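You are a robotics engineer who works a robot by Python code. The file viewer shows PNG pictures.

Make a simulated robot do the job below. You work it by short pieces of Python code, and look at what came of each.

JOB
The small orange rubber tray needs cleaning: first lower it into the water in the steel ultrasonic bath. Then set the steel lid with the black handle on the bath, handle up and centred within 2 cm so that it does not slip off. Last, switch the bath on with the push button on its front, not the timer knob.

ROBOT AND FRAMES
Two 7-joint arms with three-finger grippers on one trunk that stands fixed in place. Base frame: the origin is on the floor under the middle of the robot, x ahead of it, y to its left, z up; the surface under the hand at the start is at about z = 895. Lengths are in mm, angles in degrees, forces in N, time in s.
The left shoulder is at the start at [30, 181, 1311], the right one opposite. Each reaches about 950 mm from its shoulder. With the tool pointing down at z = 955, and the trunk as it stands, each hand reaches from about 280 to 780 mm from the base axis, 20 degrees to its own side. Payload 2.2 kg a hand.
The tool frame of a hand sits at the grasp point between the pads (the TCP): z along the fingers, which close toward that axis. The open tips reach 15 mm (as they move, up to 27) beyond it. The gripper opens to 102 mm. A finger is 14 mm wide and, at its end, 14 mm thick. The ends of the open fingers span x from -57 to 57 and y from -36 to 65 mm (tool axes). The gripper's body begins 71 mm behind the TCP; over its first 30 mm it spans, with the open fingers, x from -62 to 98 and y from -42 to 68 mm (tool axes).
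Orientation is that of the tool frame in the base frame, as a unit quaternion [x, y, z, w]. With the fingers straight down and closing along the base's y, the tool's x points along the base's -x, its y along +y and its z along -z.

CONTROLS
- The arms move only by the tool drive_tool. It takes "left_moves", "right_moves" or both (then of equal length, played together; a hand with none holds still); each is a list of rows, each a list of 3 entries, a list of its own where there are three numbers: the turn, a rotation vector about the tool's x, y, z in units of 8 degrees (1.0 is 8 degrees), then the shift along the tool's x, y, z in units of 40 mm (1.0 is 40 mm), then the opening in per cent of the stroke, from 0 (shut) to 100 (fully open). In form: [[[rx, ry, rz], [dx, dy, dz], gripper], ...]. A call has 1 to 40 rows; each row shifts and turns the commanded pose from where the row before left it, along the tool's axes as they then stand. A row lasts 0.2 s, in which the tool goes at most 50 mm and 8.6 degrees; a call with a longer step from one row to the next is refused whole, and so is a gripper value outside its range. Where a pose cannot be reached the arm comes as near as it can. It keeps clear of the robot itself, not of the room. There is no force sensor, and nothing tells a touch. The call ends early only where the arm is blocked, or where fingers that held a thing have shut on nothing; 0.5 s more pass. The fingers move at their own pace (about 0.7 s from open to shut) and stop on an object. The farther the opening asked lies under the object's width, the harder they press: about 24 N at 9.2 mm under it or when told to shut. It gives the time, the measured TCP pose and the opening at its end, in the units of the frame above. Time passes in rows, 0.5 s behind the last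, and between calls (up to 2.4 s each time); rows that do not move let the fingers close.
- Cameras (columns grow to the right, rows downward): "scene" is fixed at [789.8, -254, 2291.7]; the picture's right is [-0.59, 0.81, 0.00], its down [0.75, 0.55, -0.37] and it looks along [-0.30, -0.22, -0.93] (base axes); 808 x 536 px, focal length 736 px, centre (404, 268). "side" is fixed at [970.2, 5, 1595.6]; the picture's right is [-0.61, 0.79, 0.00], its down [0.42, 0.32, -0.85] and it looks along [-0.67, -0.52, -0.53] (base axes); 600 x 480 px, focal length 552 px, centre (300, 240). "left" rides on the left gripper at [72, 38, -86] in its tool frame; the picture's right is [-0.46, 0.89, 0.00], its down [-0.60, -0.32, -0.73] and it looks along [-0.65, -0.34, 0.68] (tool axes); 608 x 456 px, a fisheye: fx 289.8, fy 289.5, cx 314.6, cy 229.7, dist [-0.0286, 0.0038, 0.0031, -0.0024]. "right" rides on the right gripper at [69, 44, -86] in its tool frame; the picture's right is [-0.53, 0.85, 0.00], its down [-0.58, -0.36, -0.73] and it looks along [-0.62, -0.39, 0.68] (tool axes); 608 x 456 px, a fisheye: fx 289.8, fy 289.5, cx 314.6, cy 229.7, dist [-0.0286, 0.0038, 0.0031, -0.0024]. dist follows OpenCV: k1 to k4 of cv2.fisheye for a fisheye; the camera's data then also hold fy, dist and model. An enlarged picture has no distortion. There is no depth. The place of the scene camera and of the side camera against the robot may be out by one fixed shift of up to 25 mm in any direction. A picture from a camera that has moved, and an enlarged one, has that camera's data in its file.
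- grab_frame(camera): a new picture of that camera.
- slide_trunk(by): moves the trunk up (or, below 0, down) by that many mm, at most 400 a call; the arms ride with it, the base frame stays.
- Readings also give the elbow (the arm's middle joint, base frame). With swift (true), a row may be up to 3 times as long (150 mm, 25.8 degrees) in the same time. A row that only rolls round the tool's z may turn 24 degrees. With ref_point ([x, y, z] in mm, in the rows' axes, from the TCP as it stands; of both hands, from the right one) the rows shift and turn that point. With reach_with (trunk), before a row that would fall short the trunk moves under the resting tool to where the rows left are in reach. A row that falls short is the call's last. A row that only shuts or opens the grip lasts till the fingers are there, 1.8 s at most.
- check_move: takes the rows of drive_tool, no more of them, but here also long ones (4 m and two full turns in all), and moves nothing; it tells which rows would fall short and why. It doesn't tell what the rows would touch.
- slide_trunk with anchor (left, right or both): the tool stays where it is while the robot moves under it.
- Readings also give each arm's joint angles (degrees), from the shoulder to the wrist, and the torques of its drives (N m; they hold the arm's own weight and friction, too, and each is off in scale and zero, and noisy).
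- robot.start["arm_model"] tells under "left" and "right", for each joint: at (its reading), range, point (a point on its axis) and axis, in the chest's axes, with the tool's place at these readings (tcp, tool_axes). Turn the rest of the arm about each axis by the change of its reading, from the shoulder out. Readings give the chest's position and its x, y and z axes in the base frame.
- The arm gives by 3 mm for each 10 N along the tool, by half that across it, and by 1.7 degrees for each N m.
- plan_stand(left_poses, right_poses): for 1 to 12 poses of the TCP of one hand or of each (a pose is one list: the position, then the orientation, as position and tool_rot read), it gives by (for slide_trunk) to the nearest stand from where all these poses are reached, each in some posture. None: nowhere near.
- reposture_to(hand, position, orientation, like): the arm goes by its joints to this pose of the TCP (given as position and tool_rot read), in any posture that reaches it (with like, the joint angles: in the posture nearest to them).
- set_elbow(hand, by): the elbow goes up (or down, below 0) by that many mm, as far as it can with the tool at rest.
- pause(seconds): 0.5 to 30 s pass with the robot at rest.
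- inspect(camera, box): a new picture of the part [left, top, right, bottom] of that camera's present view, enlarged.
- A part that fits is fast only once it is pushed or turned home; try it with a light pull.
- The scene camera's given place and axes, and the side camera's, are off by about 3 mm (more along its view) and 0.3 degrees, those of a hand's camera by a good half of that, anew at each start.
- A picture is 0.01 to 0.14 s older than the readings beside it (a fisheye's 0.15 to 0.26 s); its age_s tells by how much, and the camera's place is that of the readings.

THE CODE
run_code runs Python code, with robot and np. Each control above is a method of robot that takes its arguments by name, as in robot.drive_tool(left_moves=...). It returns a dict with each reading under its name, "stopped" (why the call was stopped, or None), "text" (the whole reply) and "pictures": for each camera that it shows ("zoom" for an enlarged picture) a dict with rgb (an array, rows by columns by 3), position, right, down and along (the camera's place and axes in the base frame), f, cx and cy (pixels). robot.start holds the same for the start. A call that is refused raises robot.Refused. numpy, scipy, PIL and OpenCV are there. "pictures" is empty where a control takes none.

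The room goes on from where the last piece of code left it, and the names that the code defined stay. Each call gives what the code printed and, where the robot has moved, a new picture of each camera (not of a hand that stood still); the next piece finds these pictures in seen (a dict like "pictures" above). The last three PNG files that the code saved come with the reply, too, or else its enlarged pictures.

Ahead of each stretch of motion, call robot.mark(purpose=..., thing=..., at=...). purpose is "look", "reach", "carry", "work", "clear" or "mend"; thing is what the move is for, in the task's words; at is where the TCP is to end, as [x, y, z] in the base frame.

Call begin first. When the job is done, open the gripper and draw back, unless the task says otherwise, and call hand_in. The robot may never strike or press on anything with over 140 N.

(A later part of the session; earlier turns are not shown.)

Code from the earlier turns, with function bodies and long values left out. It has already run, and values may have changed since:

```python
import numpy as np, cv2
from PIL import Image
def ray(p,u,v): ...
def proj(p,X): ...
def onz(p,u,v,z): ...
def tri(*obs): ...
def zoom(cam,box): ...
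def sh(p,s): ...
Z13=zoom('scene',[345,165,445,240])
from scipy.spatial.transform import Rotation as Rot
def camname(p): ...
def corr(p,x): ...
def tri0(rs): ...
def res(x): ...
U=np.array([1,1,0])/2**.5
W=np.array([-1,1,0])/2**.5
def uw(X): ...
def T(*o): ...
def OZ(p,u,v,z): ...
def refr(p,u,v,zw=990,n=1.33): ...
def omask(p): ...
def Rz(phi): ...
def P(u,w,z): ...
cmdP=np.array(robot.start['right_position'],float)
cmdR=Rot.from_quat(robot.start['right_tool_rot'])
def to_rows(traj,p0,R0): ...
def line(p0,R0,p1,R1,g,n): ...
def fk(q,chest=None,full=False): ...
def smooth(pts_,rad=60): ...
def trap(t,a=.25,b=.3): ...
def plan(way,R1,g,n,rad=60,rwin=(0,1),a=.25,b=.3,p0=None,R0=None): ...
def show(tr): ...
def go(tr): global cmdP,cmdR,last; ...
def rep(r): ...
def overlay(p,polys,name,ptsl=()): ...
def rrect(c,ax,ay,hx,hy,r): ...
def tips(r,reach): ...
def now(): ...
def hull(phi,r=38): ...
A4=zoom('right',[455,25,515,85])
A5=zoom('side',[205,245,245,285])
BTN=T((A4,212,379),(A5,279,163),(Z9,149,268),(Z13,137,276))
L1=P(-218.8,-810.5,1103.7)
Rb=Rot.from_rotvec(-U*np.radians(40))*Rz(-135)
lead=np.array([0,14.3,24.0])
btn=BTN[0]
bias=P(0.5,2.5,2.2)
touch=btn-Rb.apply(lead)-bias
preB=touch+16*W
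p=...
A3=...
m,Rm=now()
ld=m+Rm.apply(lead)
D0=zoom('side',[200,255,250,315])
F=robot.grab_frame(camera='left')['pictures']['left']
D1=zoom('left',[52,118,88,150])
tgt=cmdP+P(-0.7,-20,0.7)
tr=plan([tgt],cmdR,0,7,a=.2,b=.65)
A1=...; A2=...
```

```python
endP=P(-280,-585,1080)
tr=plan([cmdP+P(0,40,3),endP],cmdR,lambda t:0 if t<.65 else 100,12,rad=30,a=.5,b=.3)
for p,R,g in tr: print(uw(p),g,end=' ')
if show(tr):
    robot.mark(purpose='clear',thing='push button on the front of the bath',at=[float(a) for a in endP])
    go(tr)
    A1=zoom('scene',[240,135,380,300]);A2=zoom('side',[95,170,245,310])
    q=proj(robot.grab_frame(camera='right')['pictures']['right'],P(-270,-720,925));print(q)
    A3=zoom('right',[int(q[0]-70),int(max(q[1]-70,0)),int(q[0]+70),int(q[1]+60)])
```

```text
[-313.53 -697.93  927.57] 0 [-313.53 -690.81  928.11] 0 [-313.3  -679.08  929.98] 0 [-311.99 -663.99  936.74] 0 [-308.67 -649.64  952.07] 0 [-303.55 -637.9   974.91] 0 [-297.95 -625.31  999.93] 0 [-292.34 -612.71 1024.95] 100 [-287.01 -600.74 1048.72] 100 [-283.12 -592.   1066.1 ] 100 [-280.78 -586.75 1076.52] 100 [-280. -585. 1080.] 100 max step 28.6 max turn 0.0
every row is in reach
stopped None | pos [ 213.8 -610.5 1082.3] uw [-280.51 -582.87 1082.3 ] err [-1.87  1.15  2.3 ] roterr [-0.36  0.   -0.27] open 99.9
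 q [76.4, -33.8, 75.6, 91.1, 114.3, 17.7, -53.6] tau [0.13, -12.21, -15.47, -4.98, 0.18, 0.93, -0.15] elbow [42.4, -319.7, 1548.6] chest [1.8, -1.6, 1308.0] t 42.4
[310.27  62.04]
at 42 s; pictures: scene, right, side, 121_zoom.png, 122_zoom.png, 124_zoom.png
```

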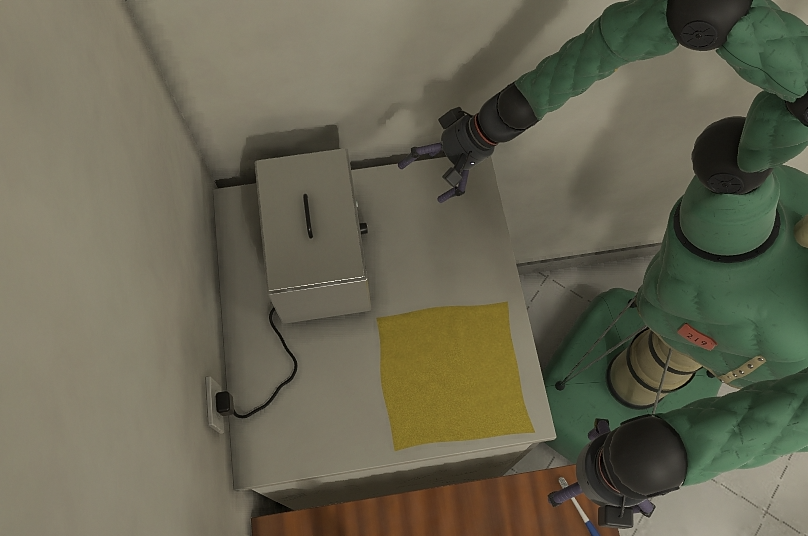

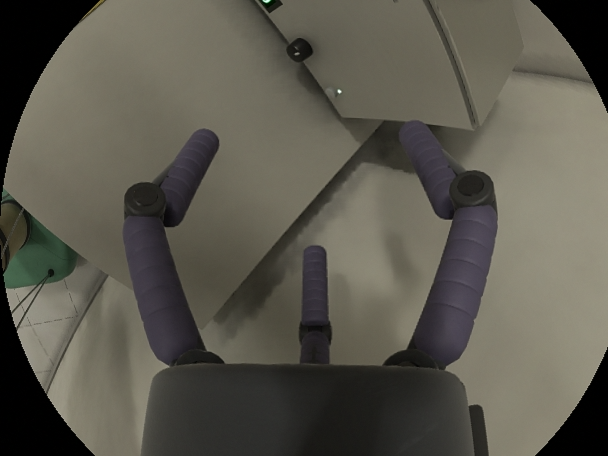

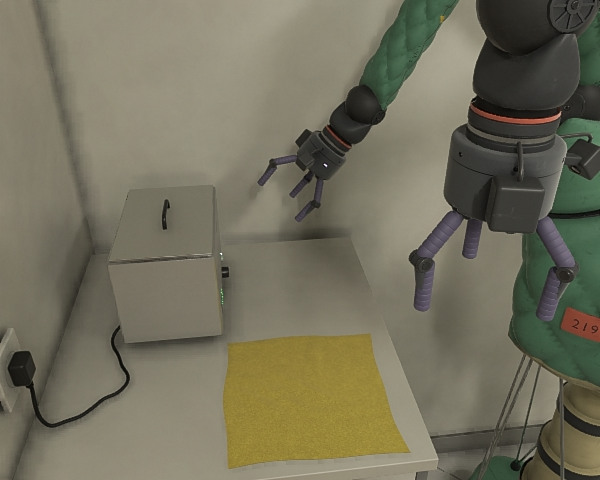

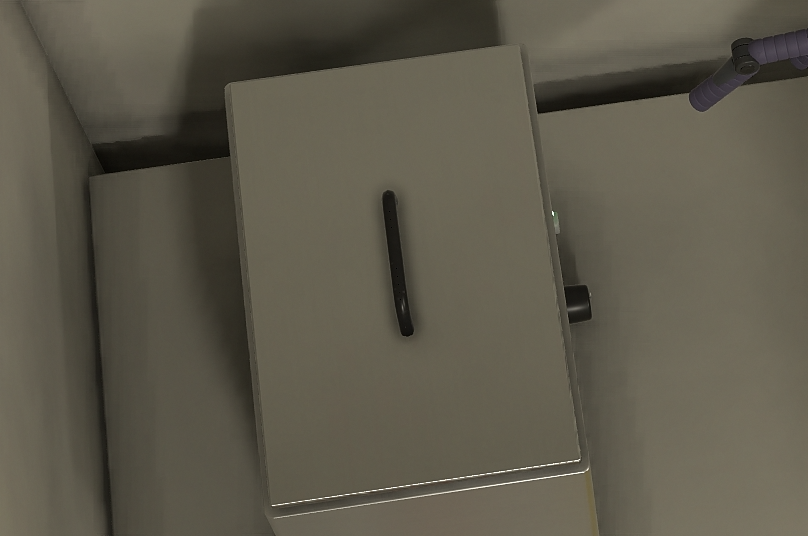

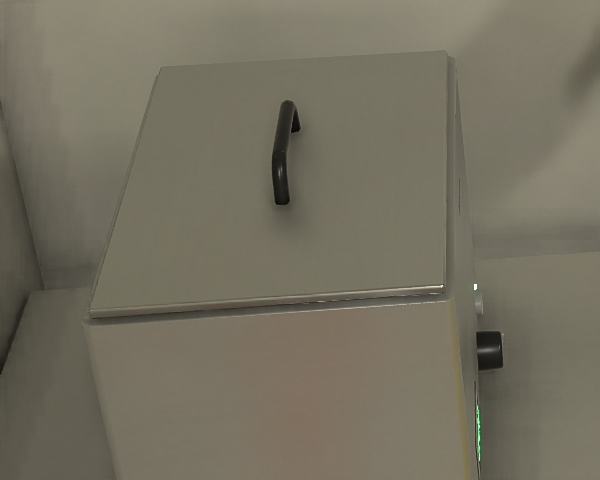

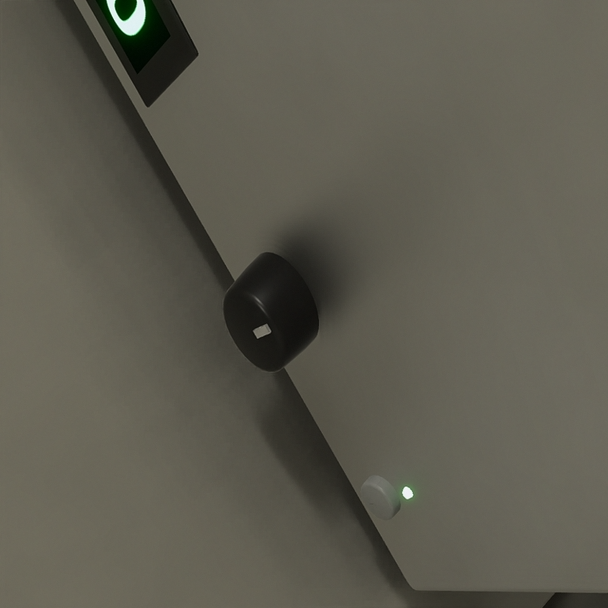

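```python
C=[T((A1,230,83),(A2,161,67)),T((A1,520,45),(A2,447,51)),T((A1,580,460),(A2,443,286)),T((A1,272,506),(A2,90,310))]
for c in C: print(*c)
print('lid centre',np.mean([c[1] for c in C],0),'bath centre',-218.7,-812.4)
print('bath corner now',T((A1,588,468),(A2,453,298))[1],'before',[-85.4,-725.3,1072.2])
```

```text
[ 386.4 -880.8 1077.7] [-349.59 -896.05 1077.7 ] [0.4, 0.4]
[ 269.2 -761.7 1078.1] [-348.25 -728.96 1078.1 ] [0.4, 0.4]
[ 453.3 -579.  1078.1] [ -88.88 -729.95 1078.1 ] [0.2, 0.2]
[ 570.6 -695.4 1079. ] [ -88.25 -895.2  1079.  ] [0.1, 0.1]
lid centre [-218.74 -812.54 1078.22] bath centre -218.7 -812.4
bath corner now [ -85.7  -725.92 1072.9 ] before [-85.4, -725.3, 1072.2]
at 42 s; pictures: none, as the robot has not moved
```

Request:
hand_in()

```text
Handed in.
```

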